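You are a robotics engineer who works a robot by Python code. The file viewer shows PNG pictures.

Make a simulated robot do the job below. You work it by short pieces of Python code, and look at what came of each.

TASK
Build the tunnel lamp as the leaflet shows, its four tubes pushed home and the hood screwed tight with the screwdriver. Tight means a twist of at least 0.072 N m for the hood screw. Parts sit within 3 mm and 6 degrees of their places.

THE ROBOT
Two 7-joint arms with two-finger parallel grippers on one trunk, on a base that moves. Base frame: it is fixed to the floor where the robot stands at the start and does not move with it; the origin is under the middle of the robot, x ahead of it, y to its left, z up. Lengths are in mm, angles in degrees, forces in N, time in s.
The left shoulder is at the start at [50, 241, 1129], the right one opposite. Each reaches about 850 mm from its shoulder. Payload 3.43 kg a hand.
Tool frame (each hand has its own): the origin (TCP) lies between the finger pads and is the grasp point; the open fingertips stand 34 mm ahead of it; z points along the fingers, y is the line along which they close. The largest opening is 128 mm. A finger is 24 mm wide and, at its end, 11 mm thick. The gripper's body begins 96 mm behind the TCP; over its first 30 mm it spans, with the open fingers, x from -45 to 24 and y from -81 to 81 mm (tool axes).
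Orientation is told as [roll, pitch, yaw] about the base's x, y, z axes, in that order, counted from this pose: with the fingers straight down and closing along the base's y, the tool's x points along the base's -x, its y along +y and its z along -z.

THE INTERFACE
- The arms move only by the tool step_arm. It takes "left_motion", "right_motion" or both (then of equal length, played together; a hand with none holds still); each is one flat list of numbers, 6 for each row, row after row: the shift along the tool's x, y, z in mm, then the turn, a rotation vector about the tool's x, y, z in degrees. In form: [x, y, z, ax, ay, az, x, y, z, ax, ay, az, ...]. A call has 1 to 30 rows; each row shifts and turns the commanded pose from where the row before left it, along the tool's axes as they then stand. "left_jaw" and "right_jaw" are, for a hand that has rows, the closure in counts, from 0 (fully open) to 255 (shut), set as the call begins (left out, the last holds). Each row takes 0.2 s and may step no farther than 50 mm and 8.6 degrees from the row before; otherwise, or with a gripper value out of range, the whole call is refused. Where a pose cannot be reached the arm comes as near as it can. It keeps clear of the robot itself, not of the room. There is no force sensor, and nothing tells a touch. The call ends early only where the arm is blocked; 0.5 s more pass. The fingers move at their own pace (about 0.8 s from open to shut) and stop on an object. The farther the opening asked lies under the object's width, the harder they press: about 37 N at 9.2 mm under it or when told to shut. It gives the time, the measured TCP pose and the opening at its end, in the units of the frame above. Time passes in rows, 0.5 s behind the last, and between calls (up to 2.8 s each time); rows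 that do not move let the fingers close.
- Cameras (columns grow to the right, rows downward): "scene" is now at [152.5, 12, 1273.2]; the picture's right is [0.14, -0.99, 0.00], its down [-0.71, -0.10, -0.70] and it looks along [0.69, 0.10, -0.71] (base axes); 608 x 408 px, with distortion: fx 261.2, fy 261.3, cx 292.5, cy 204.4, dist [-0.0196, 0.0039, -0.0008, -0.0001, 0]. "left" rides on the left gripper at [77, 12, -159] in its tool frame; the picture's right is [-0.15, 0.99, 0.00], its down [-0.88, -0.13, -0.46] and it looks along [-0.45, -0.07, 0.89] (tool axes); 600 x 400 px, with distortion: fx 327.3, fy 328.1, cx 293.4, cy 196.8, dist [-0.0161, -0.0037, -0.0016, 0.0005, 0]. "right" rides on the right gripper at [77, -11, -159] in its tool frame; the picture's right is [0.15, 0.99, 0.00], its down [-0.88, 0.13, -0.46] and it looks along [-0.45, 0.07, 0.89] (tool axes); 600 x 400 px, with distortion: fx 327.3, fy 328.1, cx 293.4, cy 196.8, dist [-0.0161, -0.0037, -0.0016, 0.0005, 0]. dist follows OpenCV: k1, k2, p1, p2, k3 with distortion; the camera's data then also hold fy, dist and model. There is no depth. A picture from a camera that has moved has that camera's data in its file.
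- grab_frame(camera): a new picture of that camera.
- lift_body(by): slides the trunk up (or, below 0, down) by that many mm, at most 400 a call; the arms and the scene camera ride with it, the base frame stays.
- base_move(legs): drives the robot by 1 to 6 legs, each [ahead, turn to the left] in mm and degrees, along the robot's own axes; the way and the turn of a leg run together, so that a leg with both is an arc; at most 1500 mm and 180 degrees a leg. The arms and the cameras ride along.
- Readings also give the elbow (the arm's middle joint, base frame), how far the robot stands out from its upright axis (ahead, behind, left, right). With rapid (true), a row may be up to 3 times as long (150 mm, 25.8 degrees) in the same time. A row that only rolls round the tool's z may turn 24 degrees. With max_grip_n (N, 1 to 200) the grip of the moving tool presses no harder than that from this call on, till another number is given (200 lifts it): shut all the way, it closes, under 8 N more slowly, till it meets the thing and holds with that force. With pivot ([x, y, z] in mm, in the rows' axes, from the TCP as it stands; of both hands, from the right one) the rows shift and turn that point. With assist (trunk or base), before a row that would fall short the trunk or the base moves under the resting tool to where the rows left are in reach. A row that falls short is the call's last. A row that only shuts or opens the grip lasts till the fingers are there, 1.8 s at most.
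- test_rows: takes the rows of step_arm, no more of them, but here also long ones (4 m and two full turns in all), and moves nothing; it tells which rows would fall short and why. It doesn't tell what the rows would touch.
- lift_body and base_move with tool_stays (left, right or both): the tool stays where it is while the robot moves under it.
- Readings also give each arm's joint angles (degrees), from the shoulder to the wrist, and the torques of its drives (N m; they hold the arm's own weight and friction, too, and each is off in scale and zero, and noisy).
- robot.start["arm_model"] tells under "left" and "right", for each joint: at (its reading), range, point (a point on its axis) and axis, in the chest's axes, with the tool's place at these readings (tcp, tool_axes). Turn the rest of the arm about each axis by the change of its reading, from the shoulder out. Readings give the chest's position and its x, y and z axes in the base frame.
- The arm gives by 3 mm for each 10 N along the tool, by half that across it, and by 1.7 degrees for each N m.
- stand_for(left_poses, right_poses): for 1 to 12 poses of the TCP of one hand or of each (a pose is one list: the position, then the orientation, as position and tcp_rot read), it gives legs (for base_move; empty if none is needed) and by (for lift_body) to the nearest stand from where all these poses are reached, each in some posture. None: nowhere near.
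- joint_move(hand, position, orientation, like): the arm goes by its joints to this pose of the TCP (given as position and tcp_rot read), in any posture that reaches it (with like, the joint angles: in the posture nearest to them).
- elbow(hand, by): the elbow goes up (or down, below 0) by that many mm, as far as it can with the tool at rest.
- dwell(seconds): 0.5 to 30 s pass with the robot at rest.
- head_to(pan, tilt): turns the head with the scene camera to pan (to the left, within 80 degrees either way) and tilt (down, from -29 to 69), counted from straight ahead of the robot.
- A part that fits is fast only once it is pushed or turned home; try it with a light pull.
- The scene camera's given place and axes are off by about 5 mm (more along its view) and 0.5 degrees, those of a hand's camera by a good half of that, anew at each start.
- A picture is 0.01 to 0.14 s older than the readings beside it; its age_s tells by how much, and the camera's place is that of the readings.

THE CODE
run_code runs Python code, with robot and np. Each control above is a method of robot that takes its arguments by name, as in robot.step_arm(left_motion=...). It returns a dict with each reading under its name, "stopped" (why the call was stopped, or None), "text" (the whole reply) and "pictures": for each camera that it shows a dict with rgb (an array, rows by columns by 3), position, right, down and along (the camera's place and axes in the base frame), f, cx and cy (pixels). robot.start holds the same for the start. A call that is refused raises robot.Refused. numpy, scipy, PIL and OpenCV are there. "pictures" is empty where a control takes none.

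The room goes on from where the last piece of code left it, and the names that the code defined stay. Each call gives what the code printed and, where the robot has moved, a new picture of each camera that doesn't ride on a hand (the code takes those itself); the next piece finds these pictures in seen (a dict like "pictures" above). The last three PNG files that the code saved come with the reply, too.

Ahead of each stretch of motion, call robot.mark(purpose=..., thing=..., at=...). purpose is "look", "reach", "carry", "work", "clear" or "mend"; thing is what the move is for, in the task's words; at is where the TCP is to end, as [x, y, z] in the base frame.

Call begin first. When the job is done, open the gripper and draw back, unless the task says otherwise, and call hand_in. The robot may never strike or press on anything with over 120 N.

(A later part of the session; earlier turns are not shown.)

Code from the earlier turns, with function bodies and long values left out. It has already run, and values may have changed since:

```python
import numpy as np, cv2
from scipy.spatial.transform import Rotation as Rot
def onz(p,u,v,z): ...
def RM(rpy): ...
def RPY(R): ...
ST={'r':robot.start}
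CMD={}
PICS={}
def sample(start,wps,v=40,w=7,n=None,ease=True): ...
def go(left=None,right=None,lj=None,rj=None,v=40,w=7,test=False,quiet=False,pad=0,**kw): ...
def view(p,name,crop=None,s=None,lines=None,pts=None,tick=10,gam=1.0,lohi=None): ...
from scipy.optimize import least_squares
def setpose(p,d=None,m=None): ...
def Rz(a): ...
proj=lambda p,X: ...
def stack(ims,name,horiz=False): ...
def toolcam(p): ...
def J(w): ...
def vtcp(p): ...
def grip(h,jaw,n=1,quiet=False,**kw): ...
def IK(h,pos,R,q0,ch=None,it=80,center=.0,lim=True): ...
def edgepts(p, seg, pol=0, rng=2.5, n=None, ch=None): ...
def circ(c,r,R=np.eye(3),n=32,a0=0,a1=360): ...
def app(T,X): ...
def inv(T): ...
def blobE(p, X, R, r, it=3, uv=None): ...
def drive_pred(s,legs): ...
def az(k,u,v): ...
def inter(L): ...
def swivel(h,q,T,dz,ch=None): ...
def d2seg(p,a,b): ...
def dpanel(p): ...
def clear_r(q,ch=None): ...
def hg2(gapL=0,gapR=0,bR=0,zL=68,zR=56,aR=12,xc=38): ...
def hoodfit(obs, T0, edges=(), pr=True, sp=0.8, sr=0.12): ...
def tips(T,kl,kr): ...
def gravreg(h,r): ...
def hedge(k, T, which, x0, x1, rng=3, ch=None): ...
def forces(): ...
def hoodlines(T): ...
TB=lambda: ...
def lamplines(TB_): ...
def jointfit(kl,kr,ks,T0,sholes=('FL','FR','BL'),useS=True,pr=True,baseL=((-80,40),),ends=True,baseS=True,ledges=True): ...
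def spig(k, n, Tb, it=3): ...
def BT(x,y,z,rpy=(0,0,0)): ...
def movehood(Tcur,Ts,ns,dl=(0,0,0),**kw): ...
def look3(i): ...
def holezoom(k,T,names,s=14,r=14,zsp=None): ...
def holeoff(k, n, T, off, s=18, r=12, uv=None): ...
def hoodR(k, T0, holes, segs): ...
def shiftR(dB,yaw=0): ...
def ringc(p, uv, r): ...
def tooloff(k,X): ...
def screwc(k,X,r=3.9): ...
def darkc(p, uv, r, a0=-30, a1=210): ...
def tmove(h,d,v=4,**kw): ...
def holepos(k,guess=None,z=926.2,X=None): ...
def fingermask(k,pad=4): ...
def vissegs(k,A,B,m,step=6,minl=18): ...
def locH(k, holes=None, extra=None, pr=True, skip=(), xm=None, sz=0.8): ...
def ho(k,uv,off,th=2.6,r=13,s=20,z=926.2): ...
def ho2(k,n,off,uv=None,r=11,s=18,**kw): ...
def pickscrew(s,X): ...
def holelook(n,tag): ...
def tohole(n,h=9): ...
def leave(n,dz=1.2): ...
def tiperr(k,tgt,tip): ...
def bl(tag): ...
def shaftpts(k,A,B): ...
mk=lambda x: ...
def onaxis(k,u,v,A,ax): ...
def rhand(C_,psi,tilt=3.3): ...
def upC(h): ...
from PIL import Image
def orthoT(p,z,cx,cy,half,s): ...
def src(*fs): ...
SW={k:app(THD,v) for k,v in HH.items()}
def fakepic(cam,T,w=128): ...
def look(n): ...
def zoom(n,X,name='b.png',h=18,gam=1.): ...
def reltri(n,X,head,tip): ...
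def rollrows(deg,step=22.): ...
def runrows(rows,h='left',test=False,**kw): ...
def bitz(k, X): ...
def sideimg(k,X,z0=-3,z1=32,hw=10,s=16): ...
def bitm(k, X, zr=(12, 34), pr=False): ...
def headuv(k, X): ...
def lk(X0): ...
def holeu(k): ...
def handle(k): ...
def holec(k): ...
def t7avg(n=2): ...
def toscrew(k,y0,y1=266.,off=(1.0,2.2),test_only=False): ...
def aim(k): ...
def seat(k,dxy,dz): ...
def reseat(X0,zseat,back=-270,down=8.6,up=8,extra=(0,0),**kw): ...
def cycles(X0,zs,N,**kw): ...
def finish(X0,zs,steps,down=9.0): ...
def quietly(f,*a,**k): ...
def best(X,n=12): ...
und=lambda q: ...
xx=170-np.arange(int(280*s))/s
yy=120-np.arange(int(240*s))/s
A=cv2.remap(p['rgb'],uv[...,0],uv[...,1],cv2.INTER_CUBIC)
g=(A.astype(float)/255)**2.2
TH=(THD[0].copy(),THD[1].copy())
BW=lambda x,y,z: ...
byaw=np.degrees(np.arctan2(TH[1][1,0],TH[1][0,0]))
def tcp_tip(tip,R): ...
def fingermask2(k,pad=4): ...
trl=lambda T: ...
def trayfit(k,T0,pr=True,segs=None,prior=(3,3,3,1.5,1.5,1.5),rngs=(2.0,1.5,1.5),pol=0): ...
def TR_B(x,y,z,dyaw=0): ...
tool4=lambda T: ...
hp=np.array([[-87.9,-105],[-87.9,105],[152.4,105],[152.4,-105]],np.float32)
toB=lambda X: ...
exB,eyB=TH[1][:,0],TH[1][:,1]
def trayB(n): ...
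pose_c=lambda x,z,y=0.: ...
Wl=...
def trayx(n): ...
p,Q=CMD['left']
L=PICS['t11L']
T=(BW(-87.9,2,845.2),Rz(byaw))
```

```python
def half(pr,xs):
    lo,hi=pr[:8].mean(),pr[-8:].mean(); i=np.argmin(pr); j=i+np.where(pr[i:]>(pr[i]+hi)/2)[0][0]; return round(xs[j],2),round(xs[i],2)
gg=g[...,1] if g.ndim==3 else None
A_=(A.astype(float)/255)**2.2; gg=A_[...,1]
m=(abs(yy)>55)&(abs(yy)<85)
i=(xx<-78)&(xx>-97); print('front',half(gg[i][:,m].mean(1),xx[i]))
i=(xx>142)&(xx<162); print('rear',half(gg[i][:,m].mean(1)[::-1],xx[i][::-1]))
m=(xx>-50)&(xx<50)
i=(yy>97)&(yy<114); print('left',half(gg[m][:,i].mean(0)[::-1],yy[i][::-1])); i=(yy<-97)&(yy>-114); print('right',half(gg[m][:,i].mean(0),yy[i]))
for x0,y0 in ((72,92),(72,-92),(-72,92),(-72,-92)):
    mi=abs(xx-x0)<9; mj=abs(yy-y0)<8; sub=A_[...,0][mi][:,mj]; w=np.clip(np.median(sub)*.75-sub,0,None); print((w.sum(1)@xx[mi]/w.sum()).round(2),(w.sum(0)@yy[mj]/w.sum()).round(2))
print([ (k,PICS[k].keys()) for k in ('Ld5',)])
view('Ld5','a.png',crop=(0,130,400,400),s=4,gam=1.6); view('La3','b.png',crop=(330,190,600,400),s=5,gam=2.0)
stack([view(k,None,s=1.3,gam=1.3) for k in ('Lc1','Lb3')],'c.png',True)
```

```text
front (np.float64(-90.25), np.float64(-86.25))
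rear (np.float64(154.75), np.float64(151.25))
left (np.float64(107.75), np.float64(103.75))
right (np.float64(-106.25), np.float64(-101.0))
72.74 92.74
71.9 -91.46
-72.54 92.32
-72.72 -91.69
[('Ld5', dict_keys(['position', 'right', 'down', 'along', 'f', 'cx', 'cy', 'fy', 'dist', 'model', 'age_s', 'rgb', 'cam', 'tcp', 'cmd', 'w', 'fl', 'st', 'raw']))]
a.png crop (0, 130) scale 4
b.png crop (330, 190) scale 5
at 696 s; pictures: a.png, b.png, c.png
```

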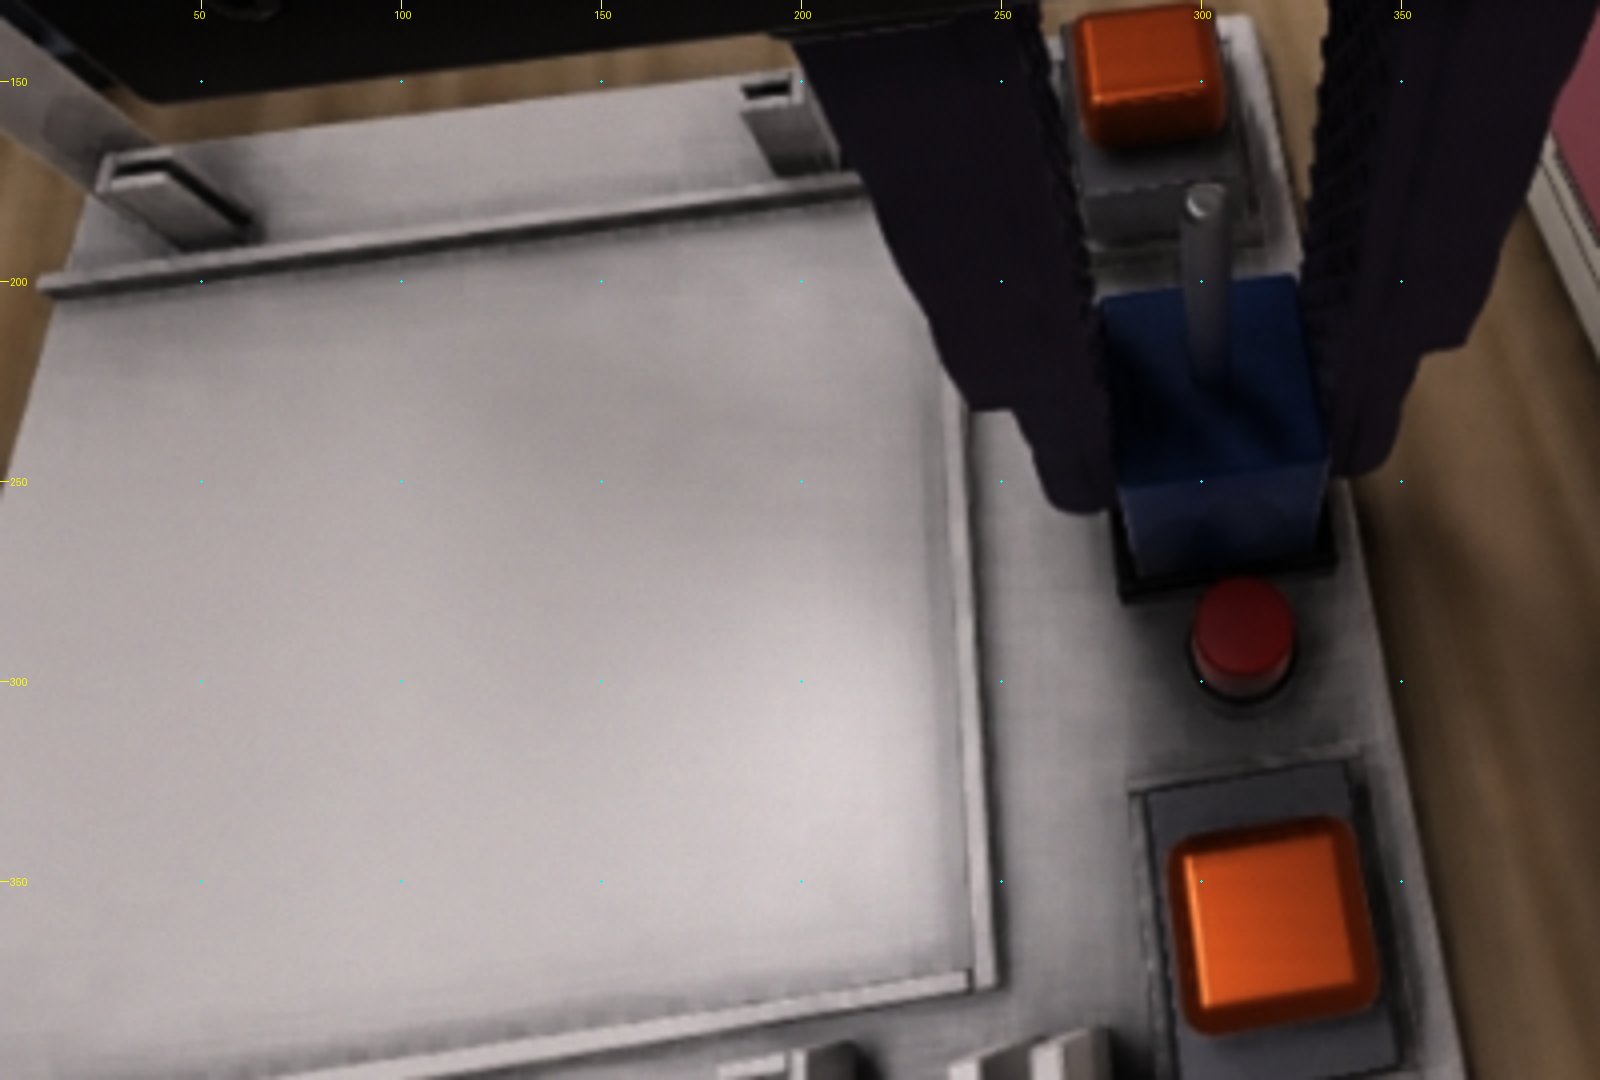

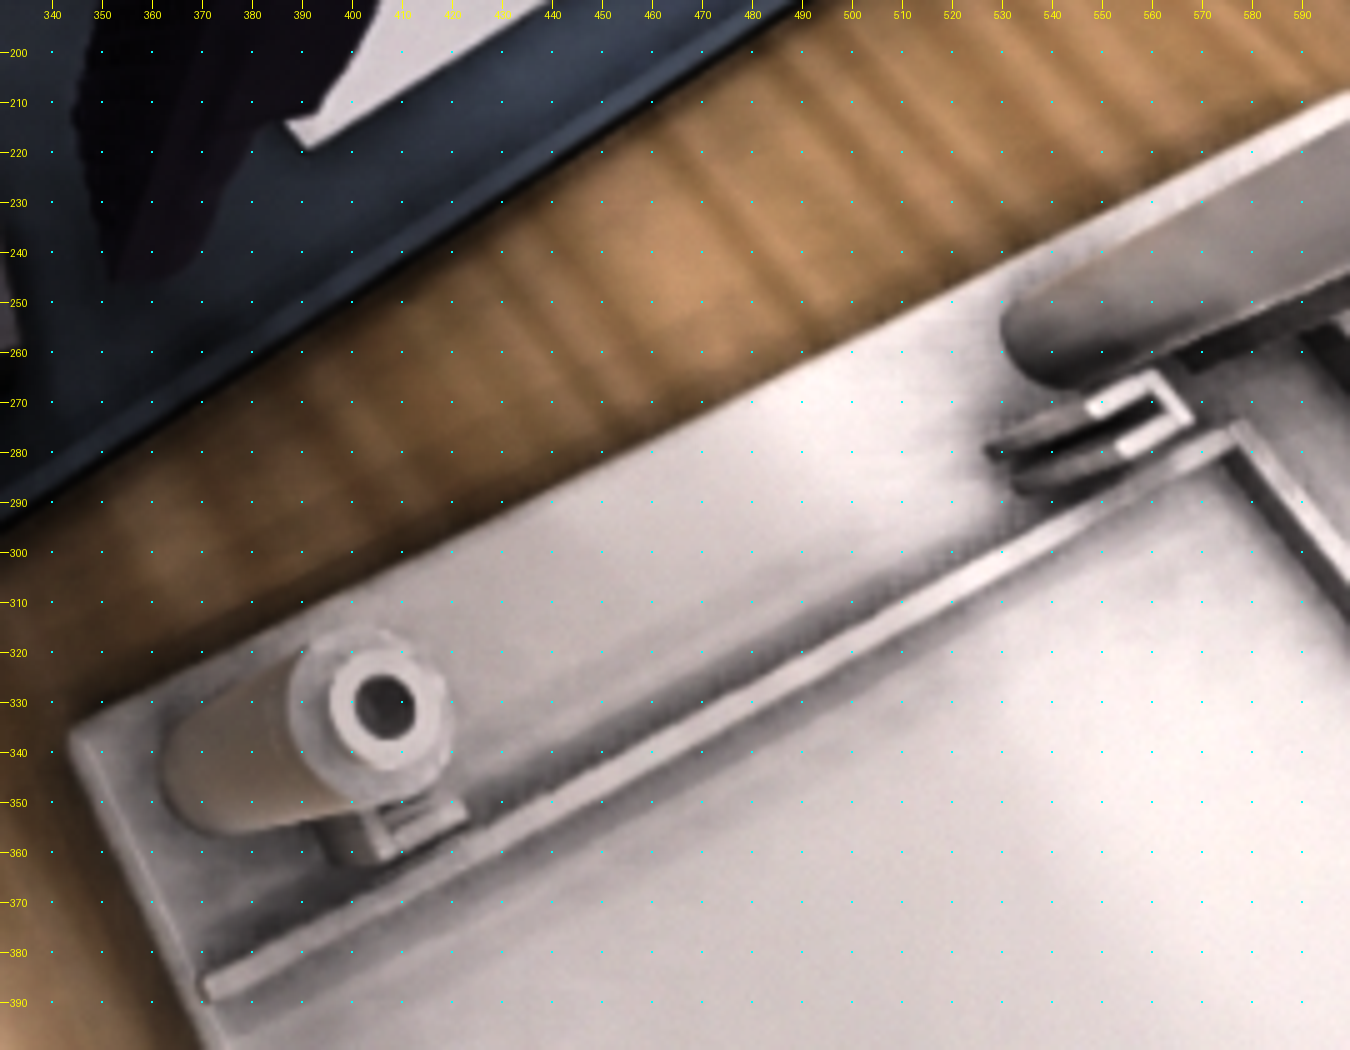

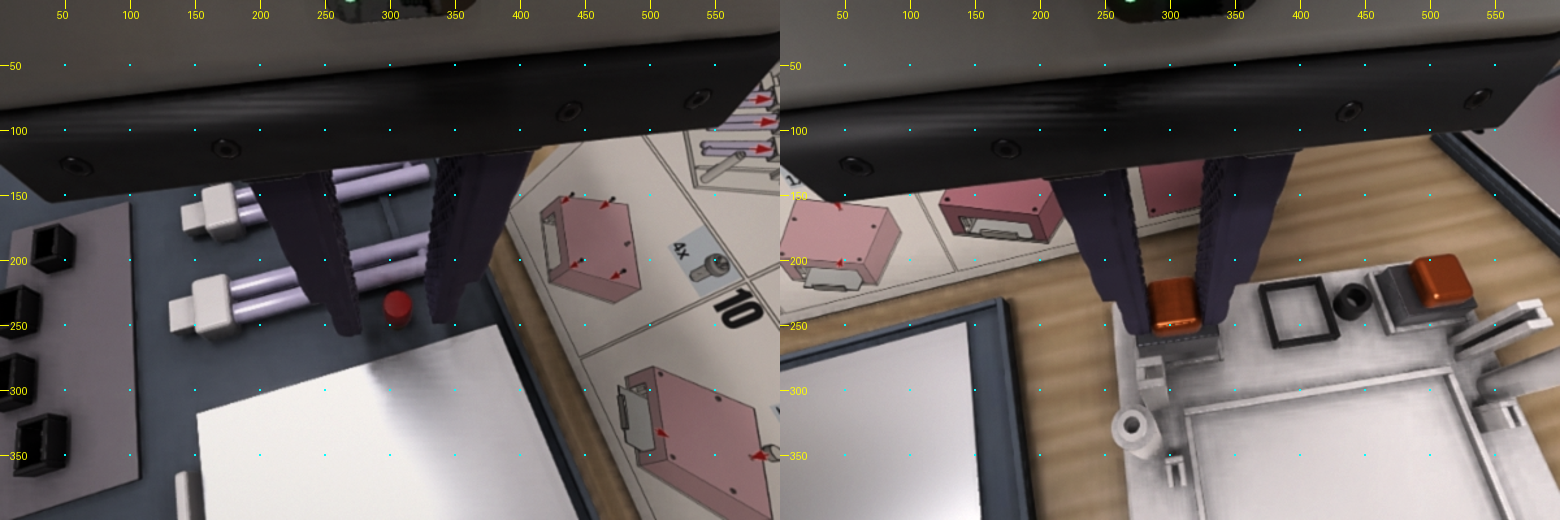

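```python
p=PICS['La3']
a=onz(p,370.5,387.7,847.2); b=onz(p,574.3,279.3,847.2); print('rail length',np.linalg.norm(a-b).round(1))
f=onz(p,374.5,342,843.2); r_=onz(p,541,255.7,843.2); print('posts',np.linalg.norm(f-r_).round(1)); u=(b-a)/np.linalg.norm(b-a); mid=(f+r_)/2
print('rail front',((a-mid)@u).round(1),'rear stop',((b-mid)@u).round(1),'base front',((onz(p,366,384,843.2)-mid)@u).round(1))
p=PICS['Ld5']; a=onz(p,9.3,200.8,847.2); c=onz(p,200,175,847.2); u=(c-a)/np.linalg.norm(c-a); b=onz(p,241.6,374,847.2); b2=onz(p,236.5,240,847.2); b3=onz(p,247.8,374,847.2); print('rail length',((b-a)@u).round(1),((b2-a)@u).round(1),'outer',((b3-a)@u).round(1))
view('Lc1','a.png',crop=(400,255,560,400),s=7,gam=1.2)
for k in ('Lb3','Lb4','Lb2','La8','La9','Lc7','Lc6'):
    pass
stack([view('Lb3',None,crop=(110,150,240,215),s=11,gam=.9),view('t1L',None,crop=(540,170,600,250),s=8)],'b.png',True)
```

```text
rail length 165.9
posts 143.4
rail front -87.3 rear stop 78.6 base front -88.3
rail length 166.2 168.3 outer 169.8
a.png crop (400, 255) scale 7
at 696 s; pictures: a.png, b.png
```

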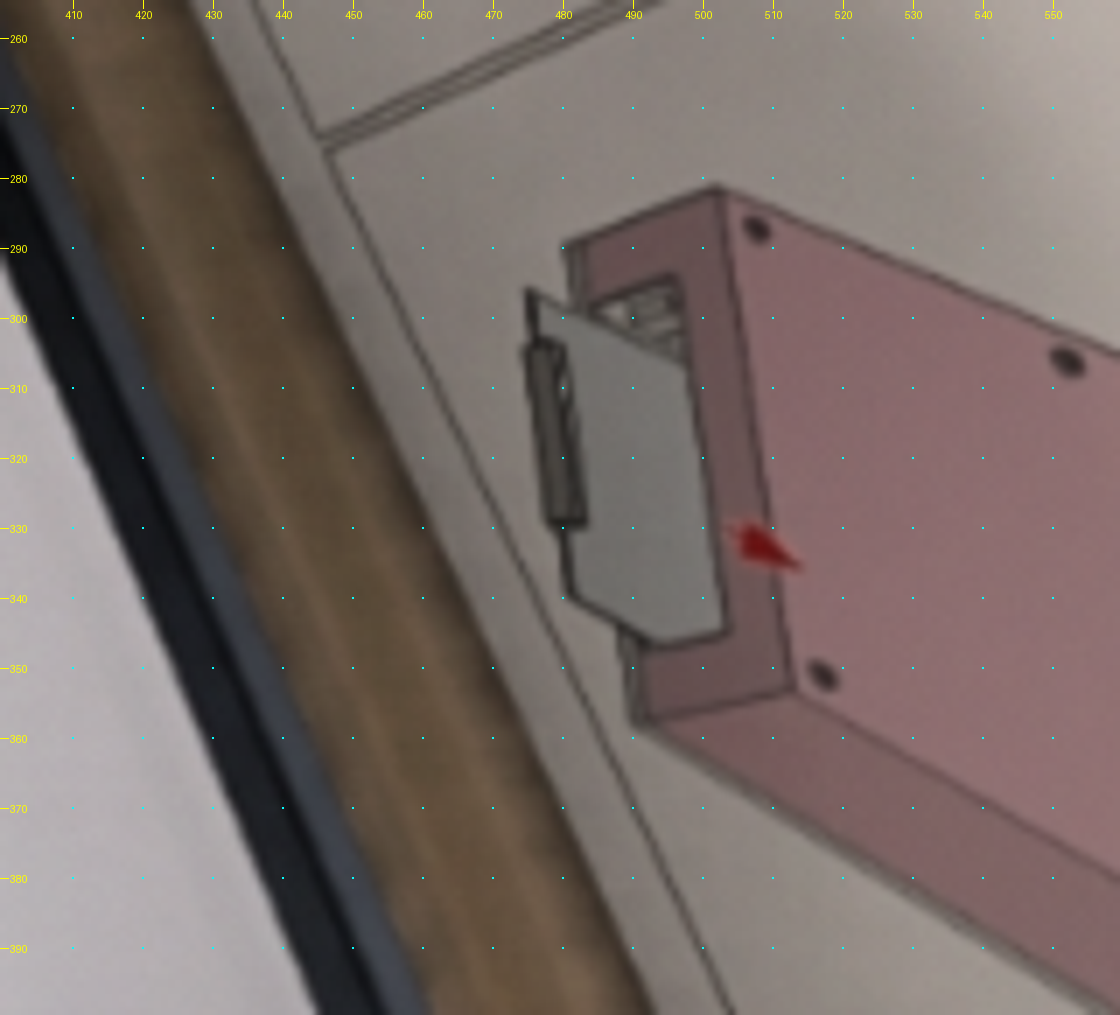

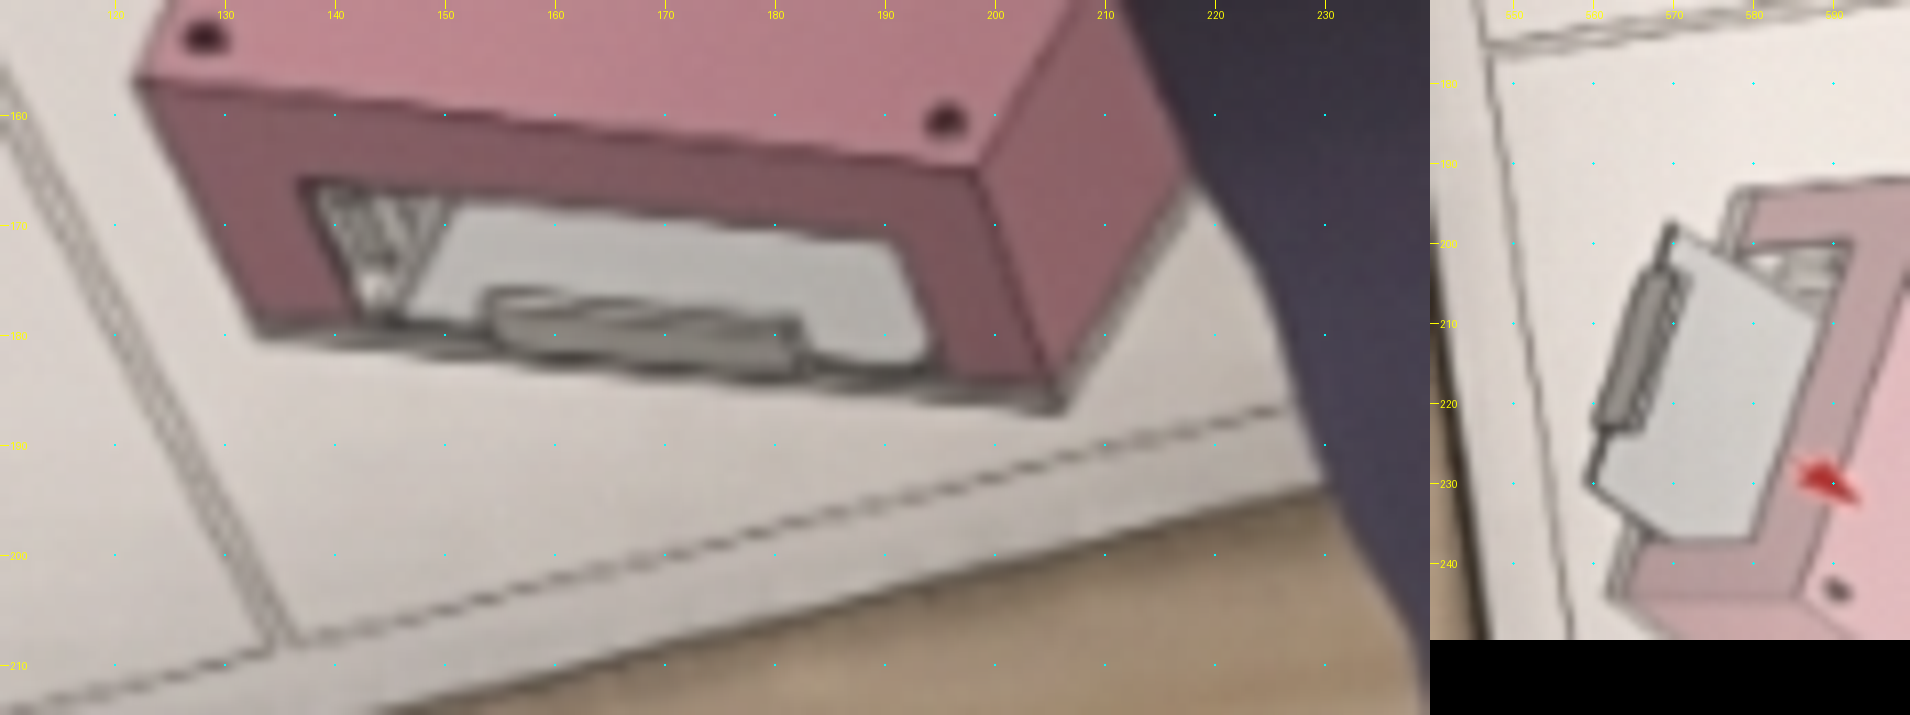

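```python
p,Q=CMD['left']; KN=np.array([616.8,298.3,852.3]); RK=RM([0,0,130])
hovK=KN*[1,1,0]+[0.5,1,840.5+34+36]
Wl=[(p-exB*14+[0,0,8],Q,10),(np.array([505,150,925.]),RM([-6,14,85])),(np.array([535,245,945.]),RM([-1,4,110])),(hovK+[-12,-5,14],RM([0,0,128])),(hovK,RK,12)]
ds=[]
for a in sample(CMD['left'],Wl,28,6,n=60):
    pts=app(inv(TH),app(a,np.array([[x,y,z] for x in (-12,12) for y,z in ((-34,34),(34,34),(-44,-8),(44,-8),(-46,-40),(46,-40))]+[[x,y,-96] for x in (-45,24) for y in (-81,81)],float)))
    ds.append(min(max(-cv2.pointPolygonTest(hp,(float(x),float(y)),True),z-88) for x,y,z in pts))
print(np.round(ds[::2]))
RKT=RM([0,0,166])
r=go(left=Wl+[(hovK-[0,0,36],RK),(np.r_[SW['T'][:2],1000],RKT),(np.r_[SW['T'][:2],960],RKT)],v=28,w=6,test=True)
print(IK('left',np.r_[SW['T'][:2],962],RKT,[100,25,-100,60,-75,85,25],center=1.))
```

```text
[-13.  -9.  -5.  -1.   3.   8.  12.  16.  20.  22.  23.  24.  24.  24.
  23.  26.  32.  39.  48.  57.  67.  69.  66.  66.  66.  66.  67.  68.
  70.  70.]
30 every row is in reach
(array([  96.9 ,   20.61, -103.36,   56.68,  -78.56,   84.51,   19.52]), np.float64(1.7369759692572359e-06), np.float64(30.485212950046403))
at 696 s; pictures: scene
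```

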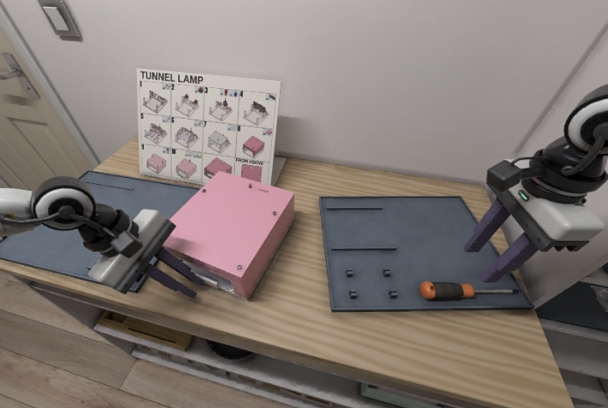

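```python
robot.mark(purpose='reach',thing='knob',at=[float(x) for x in hovK-[0,0,36]])
go(left=Wl,v=28,w=6)
look('k1'); L=PICS['k1L']
view(L,'a.png',s=2.2,lines=[circ(KN,13) if False else np.array([KN+13*np.array([np.cos(t),np.sin(t),0]) for t in np.linspace(0,6.3,40)])]); view('k1S','b.png',crop=(150,225,260,320),s=11)
```

```text
left pos [619.5 300.6 908.2] rot [  0.    0.  129.9] w 15.2 | meas-cmd [ 2.2  1.3 -2.3] [ 0.   0.  -0.1] 
   q [98.8, 69.5, -109.8, 90.3, -87.0, 78.4, -31.4] tau [9.08, -0.69, 6.68, -0.38, -0.05, -0.01, 0.01]
t 699.4 stopped None chest [168.8, -153.8, 1191.2]
a.png crop (0, 0) scale 2.2
b.png crop (150, 225) scale 11
at 699 s; pictures: scene, a.png, b.png
```

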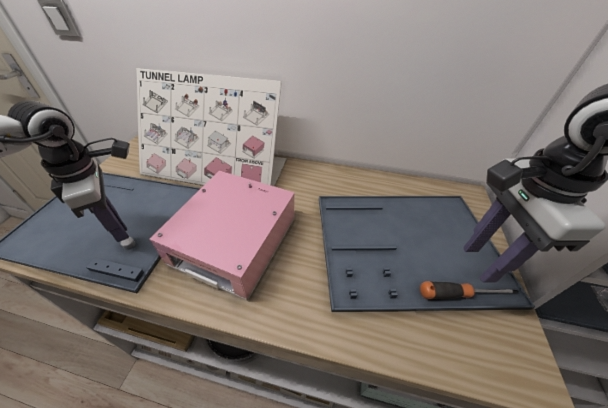

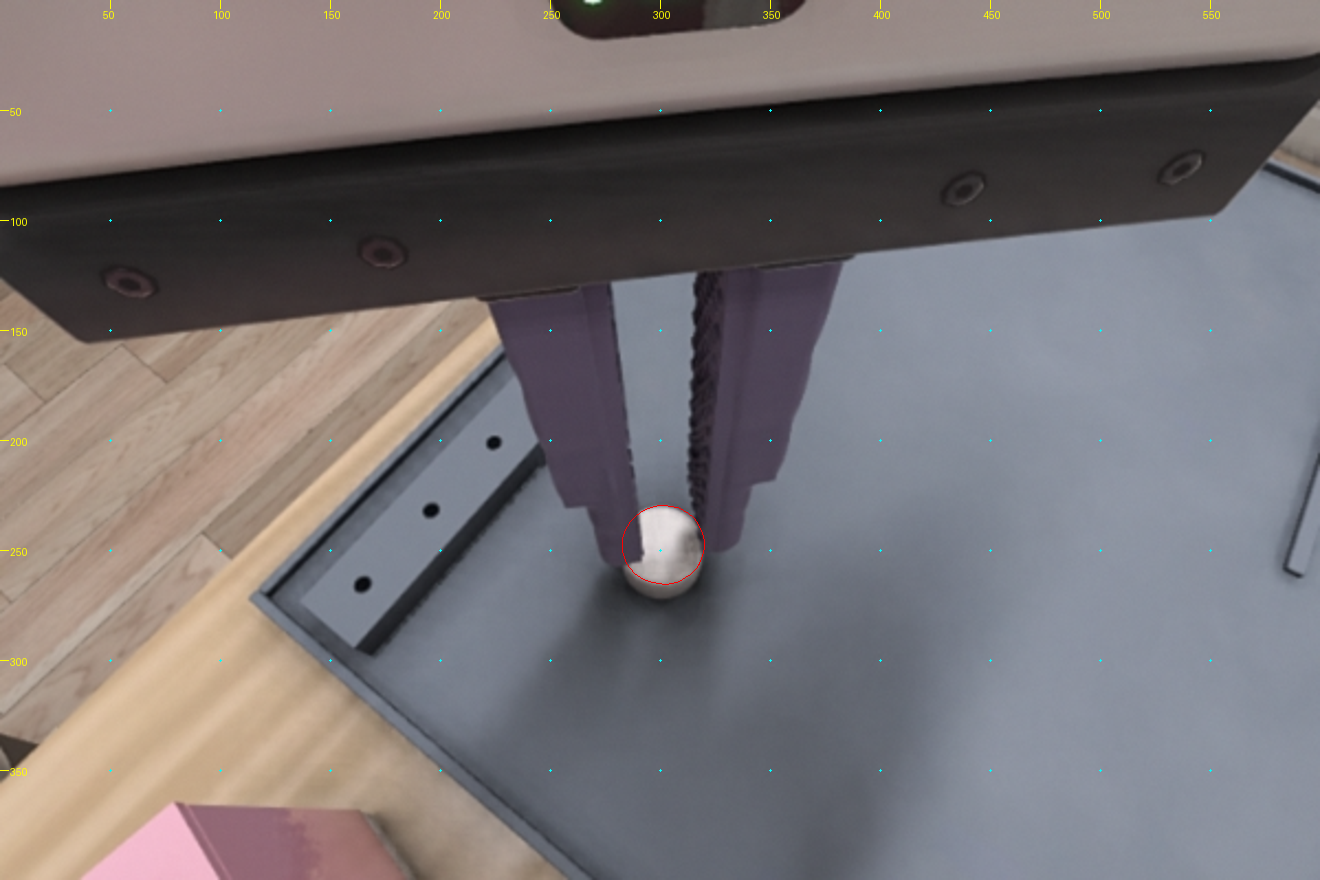

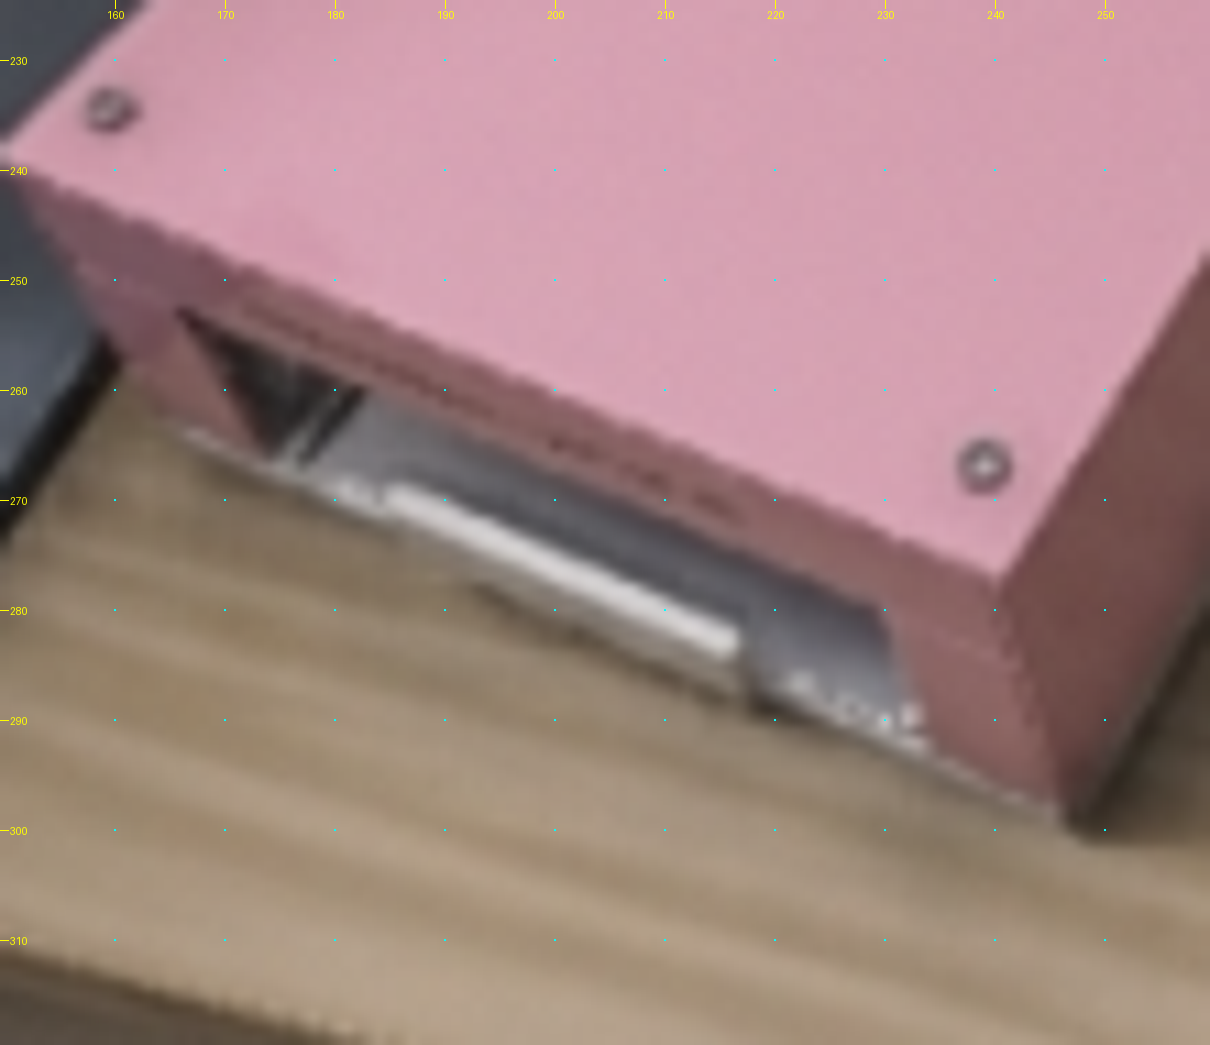

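```python
def rackcal(k):
    p=PICS[k]; setpose(p); Hs=np.array([[551.1,329.3,851.4],[549.1,299.25,851.4],[547.1,269.3,851.4],[545.1,239.4,851.4]]); m=fingermask2(k,6); obs=[]
    for X in Hs:
        u,v=proj(p,X)[0]
        if 8<u<592 and 8<v<392 and not m[int(v),int(u)]: obs.append((X,blobE(p,X,np.eye(3),2.5)))
    p0=p['position'].copy()
    def f(d): p['position']=p0+d; return np.concatenate([(proj(p,X)[0]-uv)/.15 for X,uv in obs]+[d/3])
    d=least_squares(f,np.zeros(3)).x; r=f(d); print('rackcal',d.round(2),len(obs),(r[:-3]*.15).round(2)); return d
rackcal('k1L'); TL=vtcp('k1L'); print(TL[0].round(1),RPY(TL[1]))
Lt=toolcam('k1L'); print('knob in tool',app(inv(TL),KN).round(1))
d=np.r_[KN[:2],841.0]-app(TL,np.array([0,0,34.])); print(d.round(1))
p,Q=CMD['left']
go(left=[(p+d*[.7,.7,.1],Q,1.2),(p+d*[1,1,.45],Q,6),(p+d,Q,7)],lj=J(40)); print(forces().round(1))
look('k2'); rackcal('k2L'); TL=vtcp('k2L'); print(TL[0].round(1),RPY(TL[1]),'knob in tool',app(inv(TL),KN).round(1))
cc=lambda C,r: np.array([C+r*np.array([np.cos(t),np.sin(t),0]) for t in np.linspace(0,2*np.pi,50)])
view('k2L','a.png',crop=(240,180,365,290),s=9,lines=[cc(KN,13),cc(KN-[0,0,14.5],13)])
```

```text
rackcal [ 0.28  0.92 -1.55] 2 [-0.02  0.01  0.02 -0.01]
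[618.2 299.5 908.4] [ -0.12  -0.03 129.86]
knob in tool [ 0.   1.9 56.1]
[ -1.5  -1.2 -33.4]
left pos [614.4 298.2 875.9] rot [  0.    0.  129.9] w 40.1 | meas-cmd [-1.43  0.11 -1.17] [ 0.   0.  -0.1] 
   q [94.8, 68.9, -110.6, 89.8, -88.3, 73.7, -31.0] tau [8.9, -0.51, 6.38, 0.1, -0.04, 0.02, 0.11]
t 702.1 stopped None chest [168.8, -153.8, 1191.2]
[[ 0.1 -0.1 -0.1]
 [-0.   0.3 -0.1]]
rackcal [-0.33  0.77 -0.14] 2 [-0.01 -0.01  0.01  0.01]
[615.4 298.9 875.7] [ -0.21   0.   129.82] knob in tool [ 1.4 -0.6 23.4]
a.png crop (240, 180) scale 9
at 702 s; pictures: scene, a.png
```

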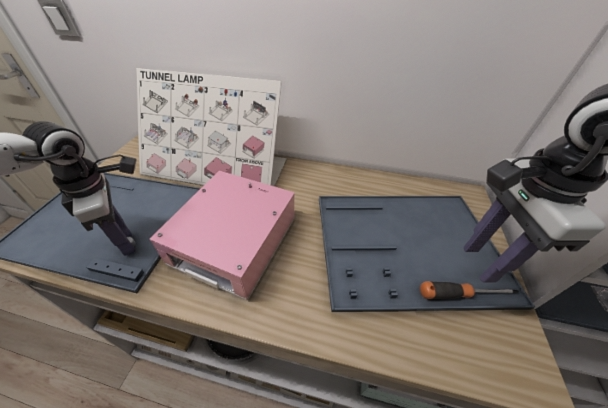

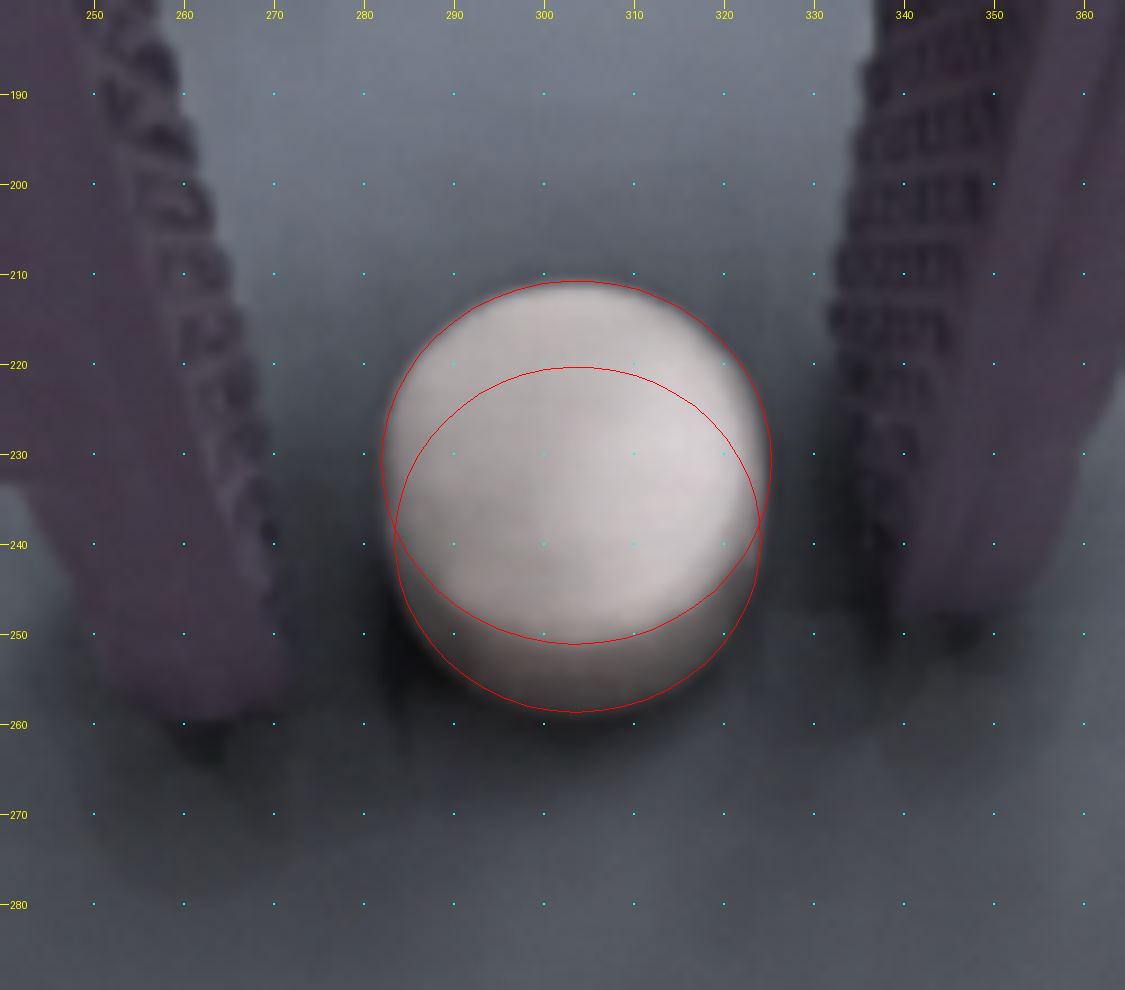

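```python
grip('left',255,max_grip_n=32)
look('k3'); KT=np.array([1.4,0,37.9])
p,Q=CMD['left']; hovT=np.r_[SW['T'][:2],926.2+36]-RKT@KT+[1,0.5,1.5]
Wl=[(p+[0,0,14],Q,8),(p+[8,-8,70],RM([0,0,134])),(np.array([665,225,996.]),RM([0,0,145])),(hovT+[-18,28,7],RM([0,0,163])),(hovT,RKT,12)]
ds=[]
for a in sample(CMD['left'],Wl,28,6,n=60):
    pts=app(inv(TH),app(a,np.array([[x,y,z] for x in (-14,14) for y,z in ((-26,38),(26,38),(-36,-8),(36,-8))],float)))
    ds.append(min(max(-cv2.pointPolygonTest(hp,(float(x),float(y)),True),z-94) for x,y,z in pts))
print(min(ds))
r=go(left=Wl,v=28,w=6,test=True)
if min(ds)>12 and 'every row' in r['text'] and 23<ST['r']['left_grip_width']<28:
    robot.mark(purpose='carry',thing='knob',at=[float(x) for x in hovT-[0,0,35]])
    go(left=Wl,v=28,w=6); print(forces().round(1)); look('k4'); locH('k4L')
    view('k4L','a.png',s=2.2,lines=hoodlines(TH)); stack([view(k,None,crop=(265,195,345,290),s=9,gam=.8) for k in ('k3L','k4L')],'b.png',True)
```

```text
left width 25.0 None t 703.3
21.991464155290828
18 every row is in reach
left pos [ 764.9   37.1 1000.9] rot [ -0.1   0.3 165.8] w 25.0 | meas-cmd [-1.76 -0.86 -0.7 ] [ 0.02 -0.32 -0.2 ] 
   q [101.1, 20.8, -103.1, 57.0, -76.5, 88.0, 19.4] tau [14.2, 0.73, 5.49, -1.13, -0.04, -0.01, 0.14]
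t 707.2 stopped None chest [168.9, -153.2, 1188.9]
[[ 0.1 -0.   0.4]
 [ 0.3 -0.3  0.3]]
locH [-0.17, 1.21, -0.59, 0.0, -0.05, 0.26] holes [] [('L', 40, -0.02, 0.12), ('R', 50, 0.0, 0.11), ('B', 95, -0.01, 0.19)]
a.png crop (0, 0) scale 2.2
at 707 s; pictures: scene, a.png, b.png
```

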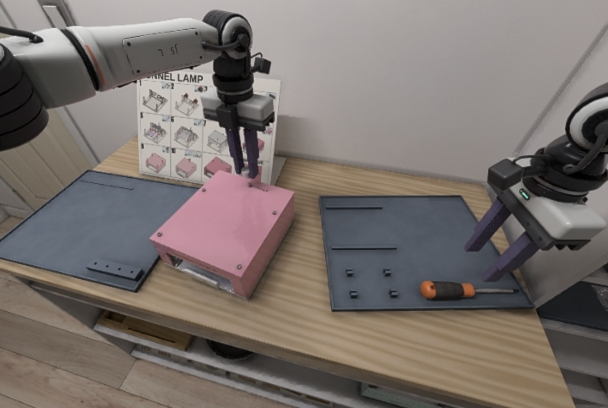

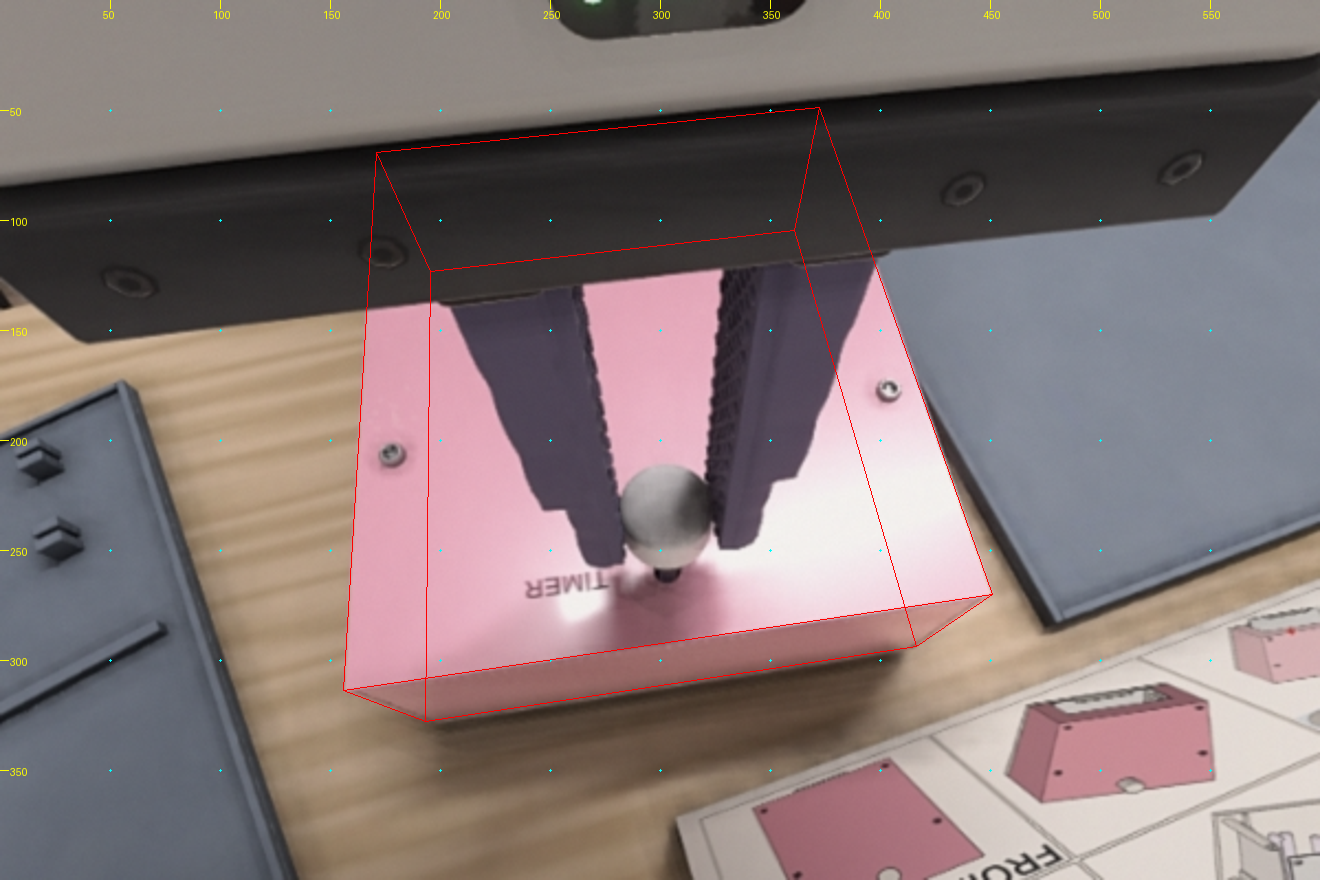

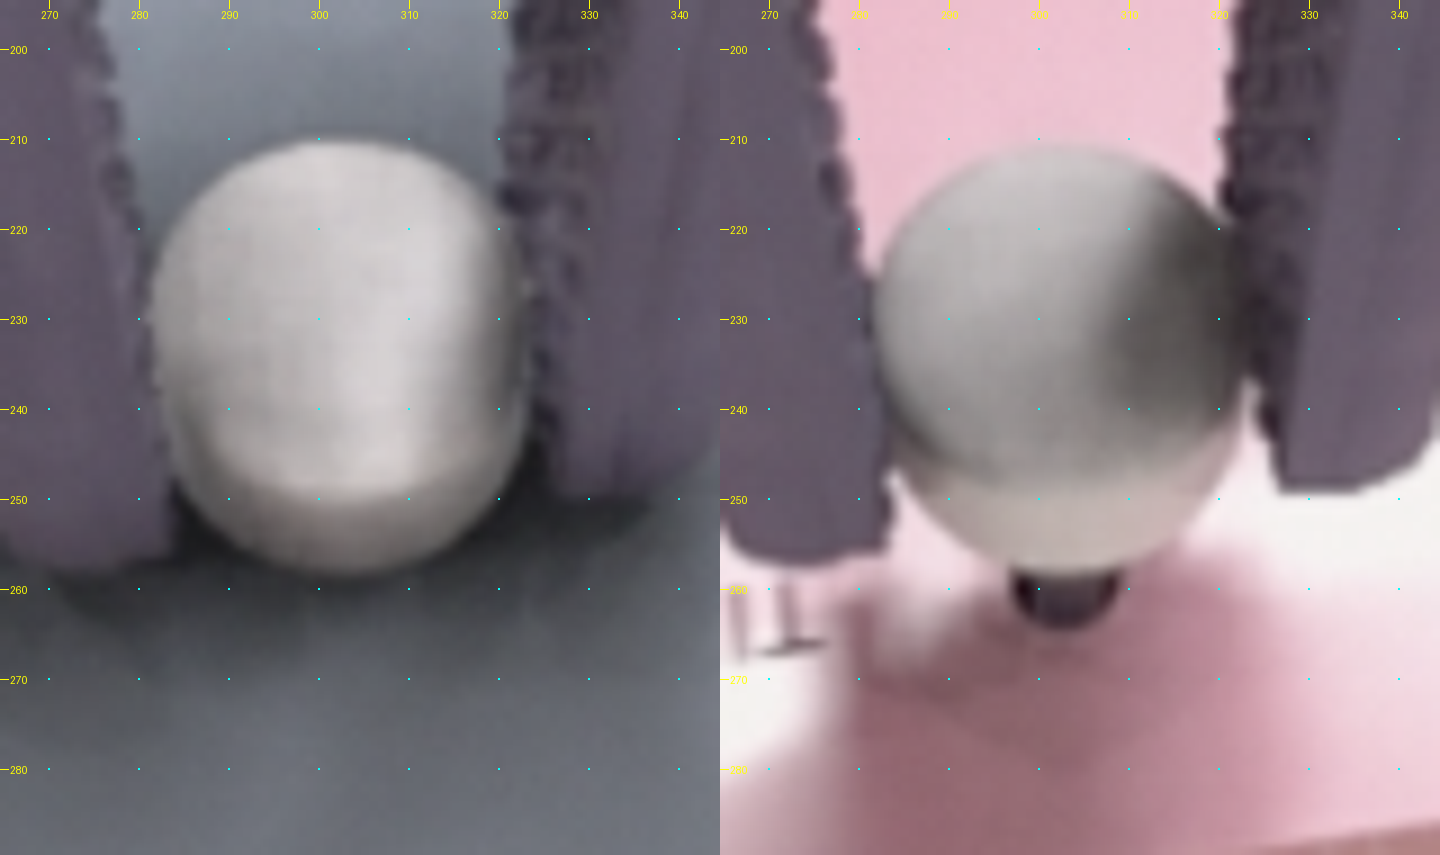

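```python
Lt=toolcam('k4L')
cT=lambda x,y,z,r: np.array([[x+r*np.cos(t),y+r*np.sin(t),z] for t in np.linspace(0,2*np.pi,60)])
stack([view(Lt,None,crop=(275,203,332,268),s=13,gam=.9,lines=[cT(1.2,0,23.4,12.7),cT(1.2,0,37.9,12.7)]),view('k4L',None,crop=(290,248,316,270),s=30,gam=.5,lines=[cc(SW['T'],4.5),cc(SW['T'],3)])],'a.png',True)
ims=[]; Tt=SW['T']+[0,0,11]
c=[(round((Tt-PICS[k]['position'])@PICS[k]['along']),k) for k in PICS if k[0]=='d' and k[-1]=='L' and 30<proj(PICS[k],Tt)[0][0]<570 and 150<proj(PICS[k],Tt)[0][1]<385 and not fingermask2(k,8)[int(proj(PICS[k],Tt)[0][1]),int(proj(PICS[k],Tt)[0][0])]]
print(sorted(c)[:40]); print(best(Tt,20))
```

```text
[(280, 'd22L'), (281, 'd19L'), (282, 'd12L'), (282, 'd15L'), (282, 'd18L'), (284, 'd6L'), (284, 'd9L'), (285, 'd3L'), (286, 'd17L'), (286, 'd21L'), (287, 'd11L'), (287, 'd14L'), (288, 'd5L'), (288, 'd8L'), (289, 'd2L'), (292, 'd76L'), (296, 'd1L'), (306, 'd26L'), (325, 'd53L'), (339, 'd97L'), (343, 'd71L'), (344, 'd59L'), (344, 'd62L'), (344, 'd65L'), (344, 'd68L'), (345, 'd56L'), (359, 'd27L'), (365, 'd30L'), (365, 'd45L'), (365, 'd48L'), (366, 'd33L'), (366, 'd42L'), (367, 'd36L'), (367, 'd39L'), (368, 'd99L'), (369, 'd44L'), (370, 'd38L'), (370, 'd41L'), (370, 'd47L'), (371, 'd32L')]
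[(79, 'Ls1', 434, 274), (81, 'Ls4', 530, 321), (84, 'Rn1', 260, 252), (144, 'La10', 143, 174), (151, 'La9', 147, 185), (151, 'La9b', 147, 185), (152, 'Lb5', 446, 144), (156, 'La8', 159, 199), (159, 'Lb4', 441, 153), (161, 'Lb3', 441, 160), (181, 'Rh4', 247, 191), (182, 'Rh3', 248, 194), (194, 'Le6', 315, 343), (196, 'Le7', 315, 340), (196, 'Ri4', 215, 225), (196, 'Ri5', 215, 225), (196, 'Ri6', 215, 225), (196, 'Ri7', 215, 226), (196, 'Rj1', 215, 225), (196, 'Rk1', 215, 225)]
at 707 s; pictures: a.png
```

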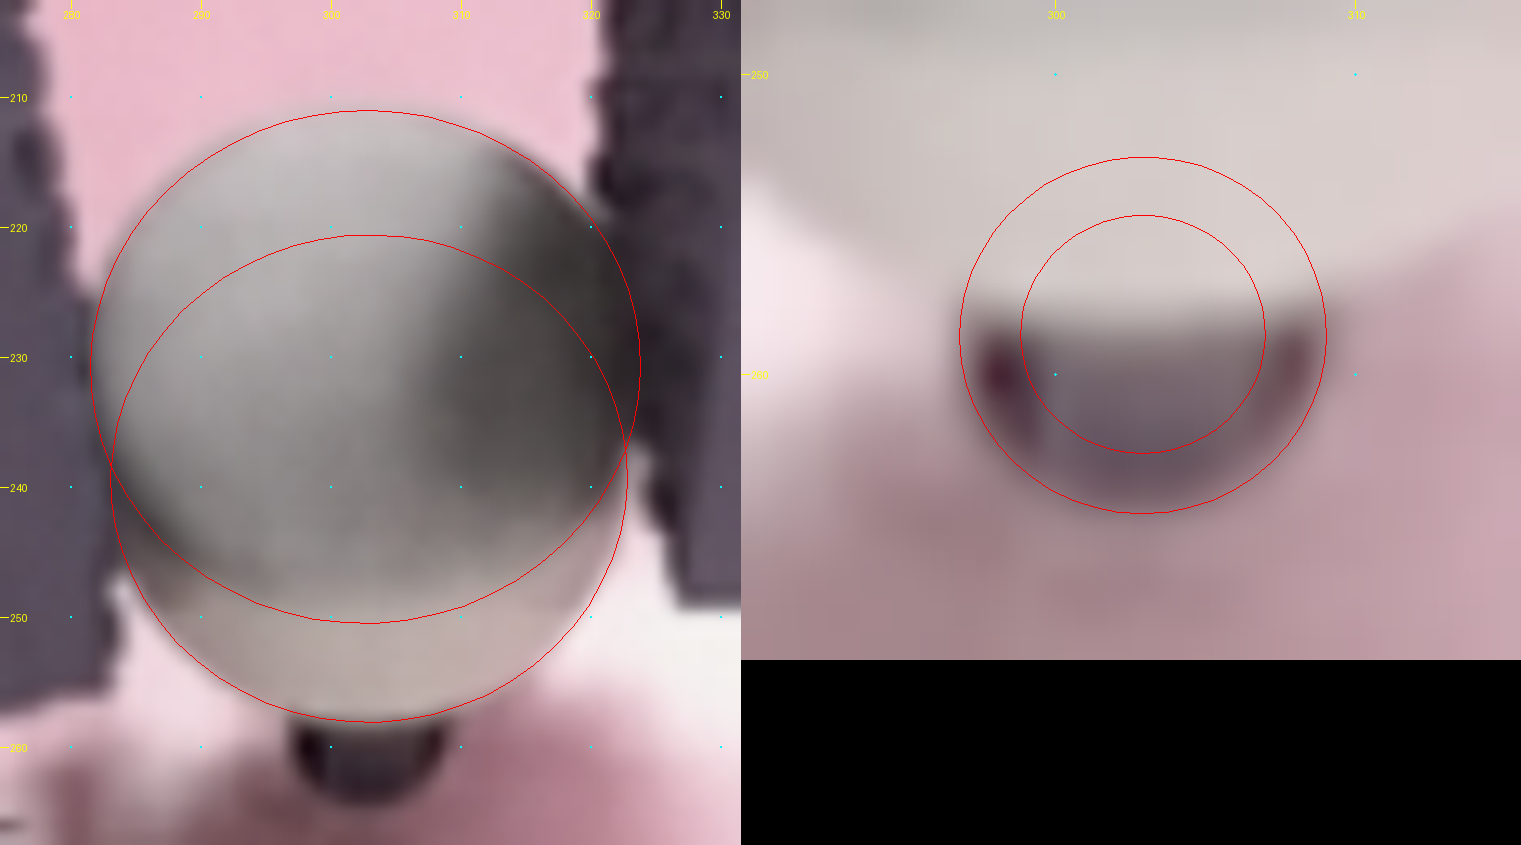

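```python
ims=[]; KS=('d22L','d19L','d76L','d97L','d71L','d53L')
for k in KS:
    locH(k,pr=False); p=PICS[k]; u,v=proj(p,SW['T']+[0,0,6])[0].round().astype(int)
    ims.append(view(p,None,crop=(u-12,v-12,u+12,v+12),s=20,tick=5,lines=[cc(SW['T'],4.5),(cc(SW['T']+[0,0,11],3),(0,255,0))]))
o=Image.new('RGB',(1440,960))
for i,im in enumerate(ims): o.paste(im,(480*(i%3),480*(i//3)))
o.save('a.png')
TL=vtcp('k4L'); KT=np.array([1.15,0.1,37.9]); print('knob bottom - hole',(app(TL,KT)-SW['T']).round(2),RPY(TL[1]))
stack([sideimg(k,SW['T'],z1=20,s=20) for k in ('d99R','d76R','d53R')],'b.png',True)
```

```text
knob bottom - hole [-1.62  0.87 36.1 ] [ -0.12   0.09 166.09]
at 707 s; pictures: a.png, b.png
```

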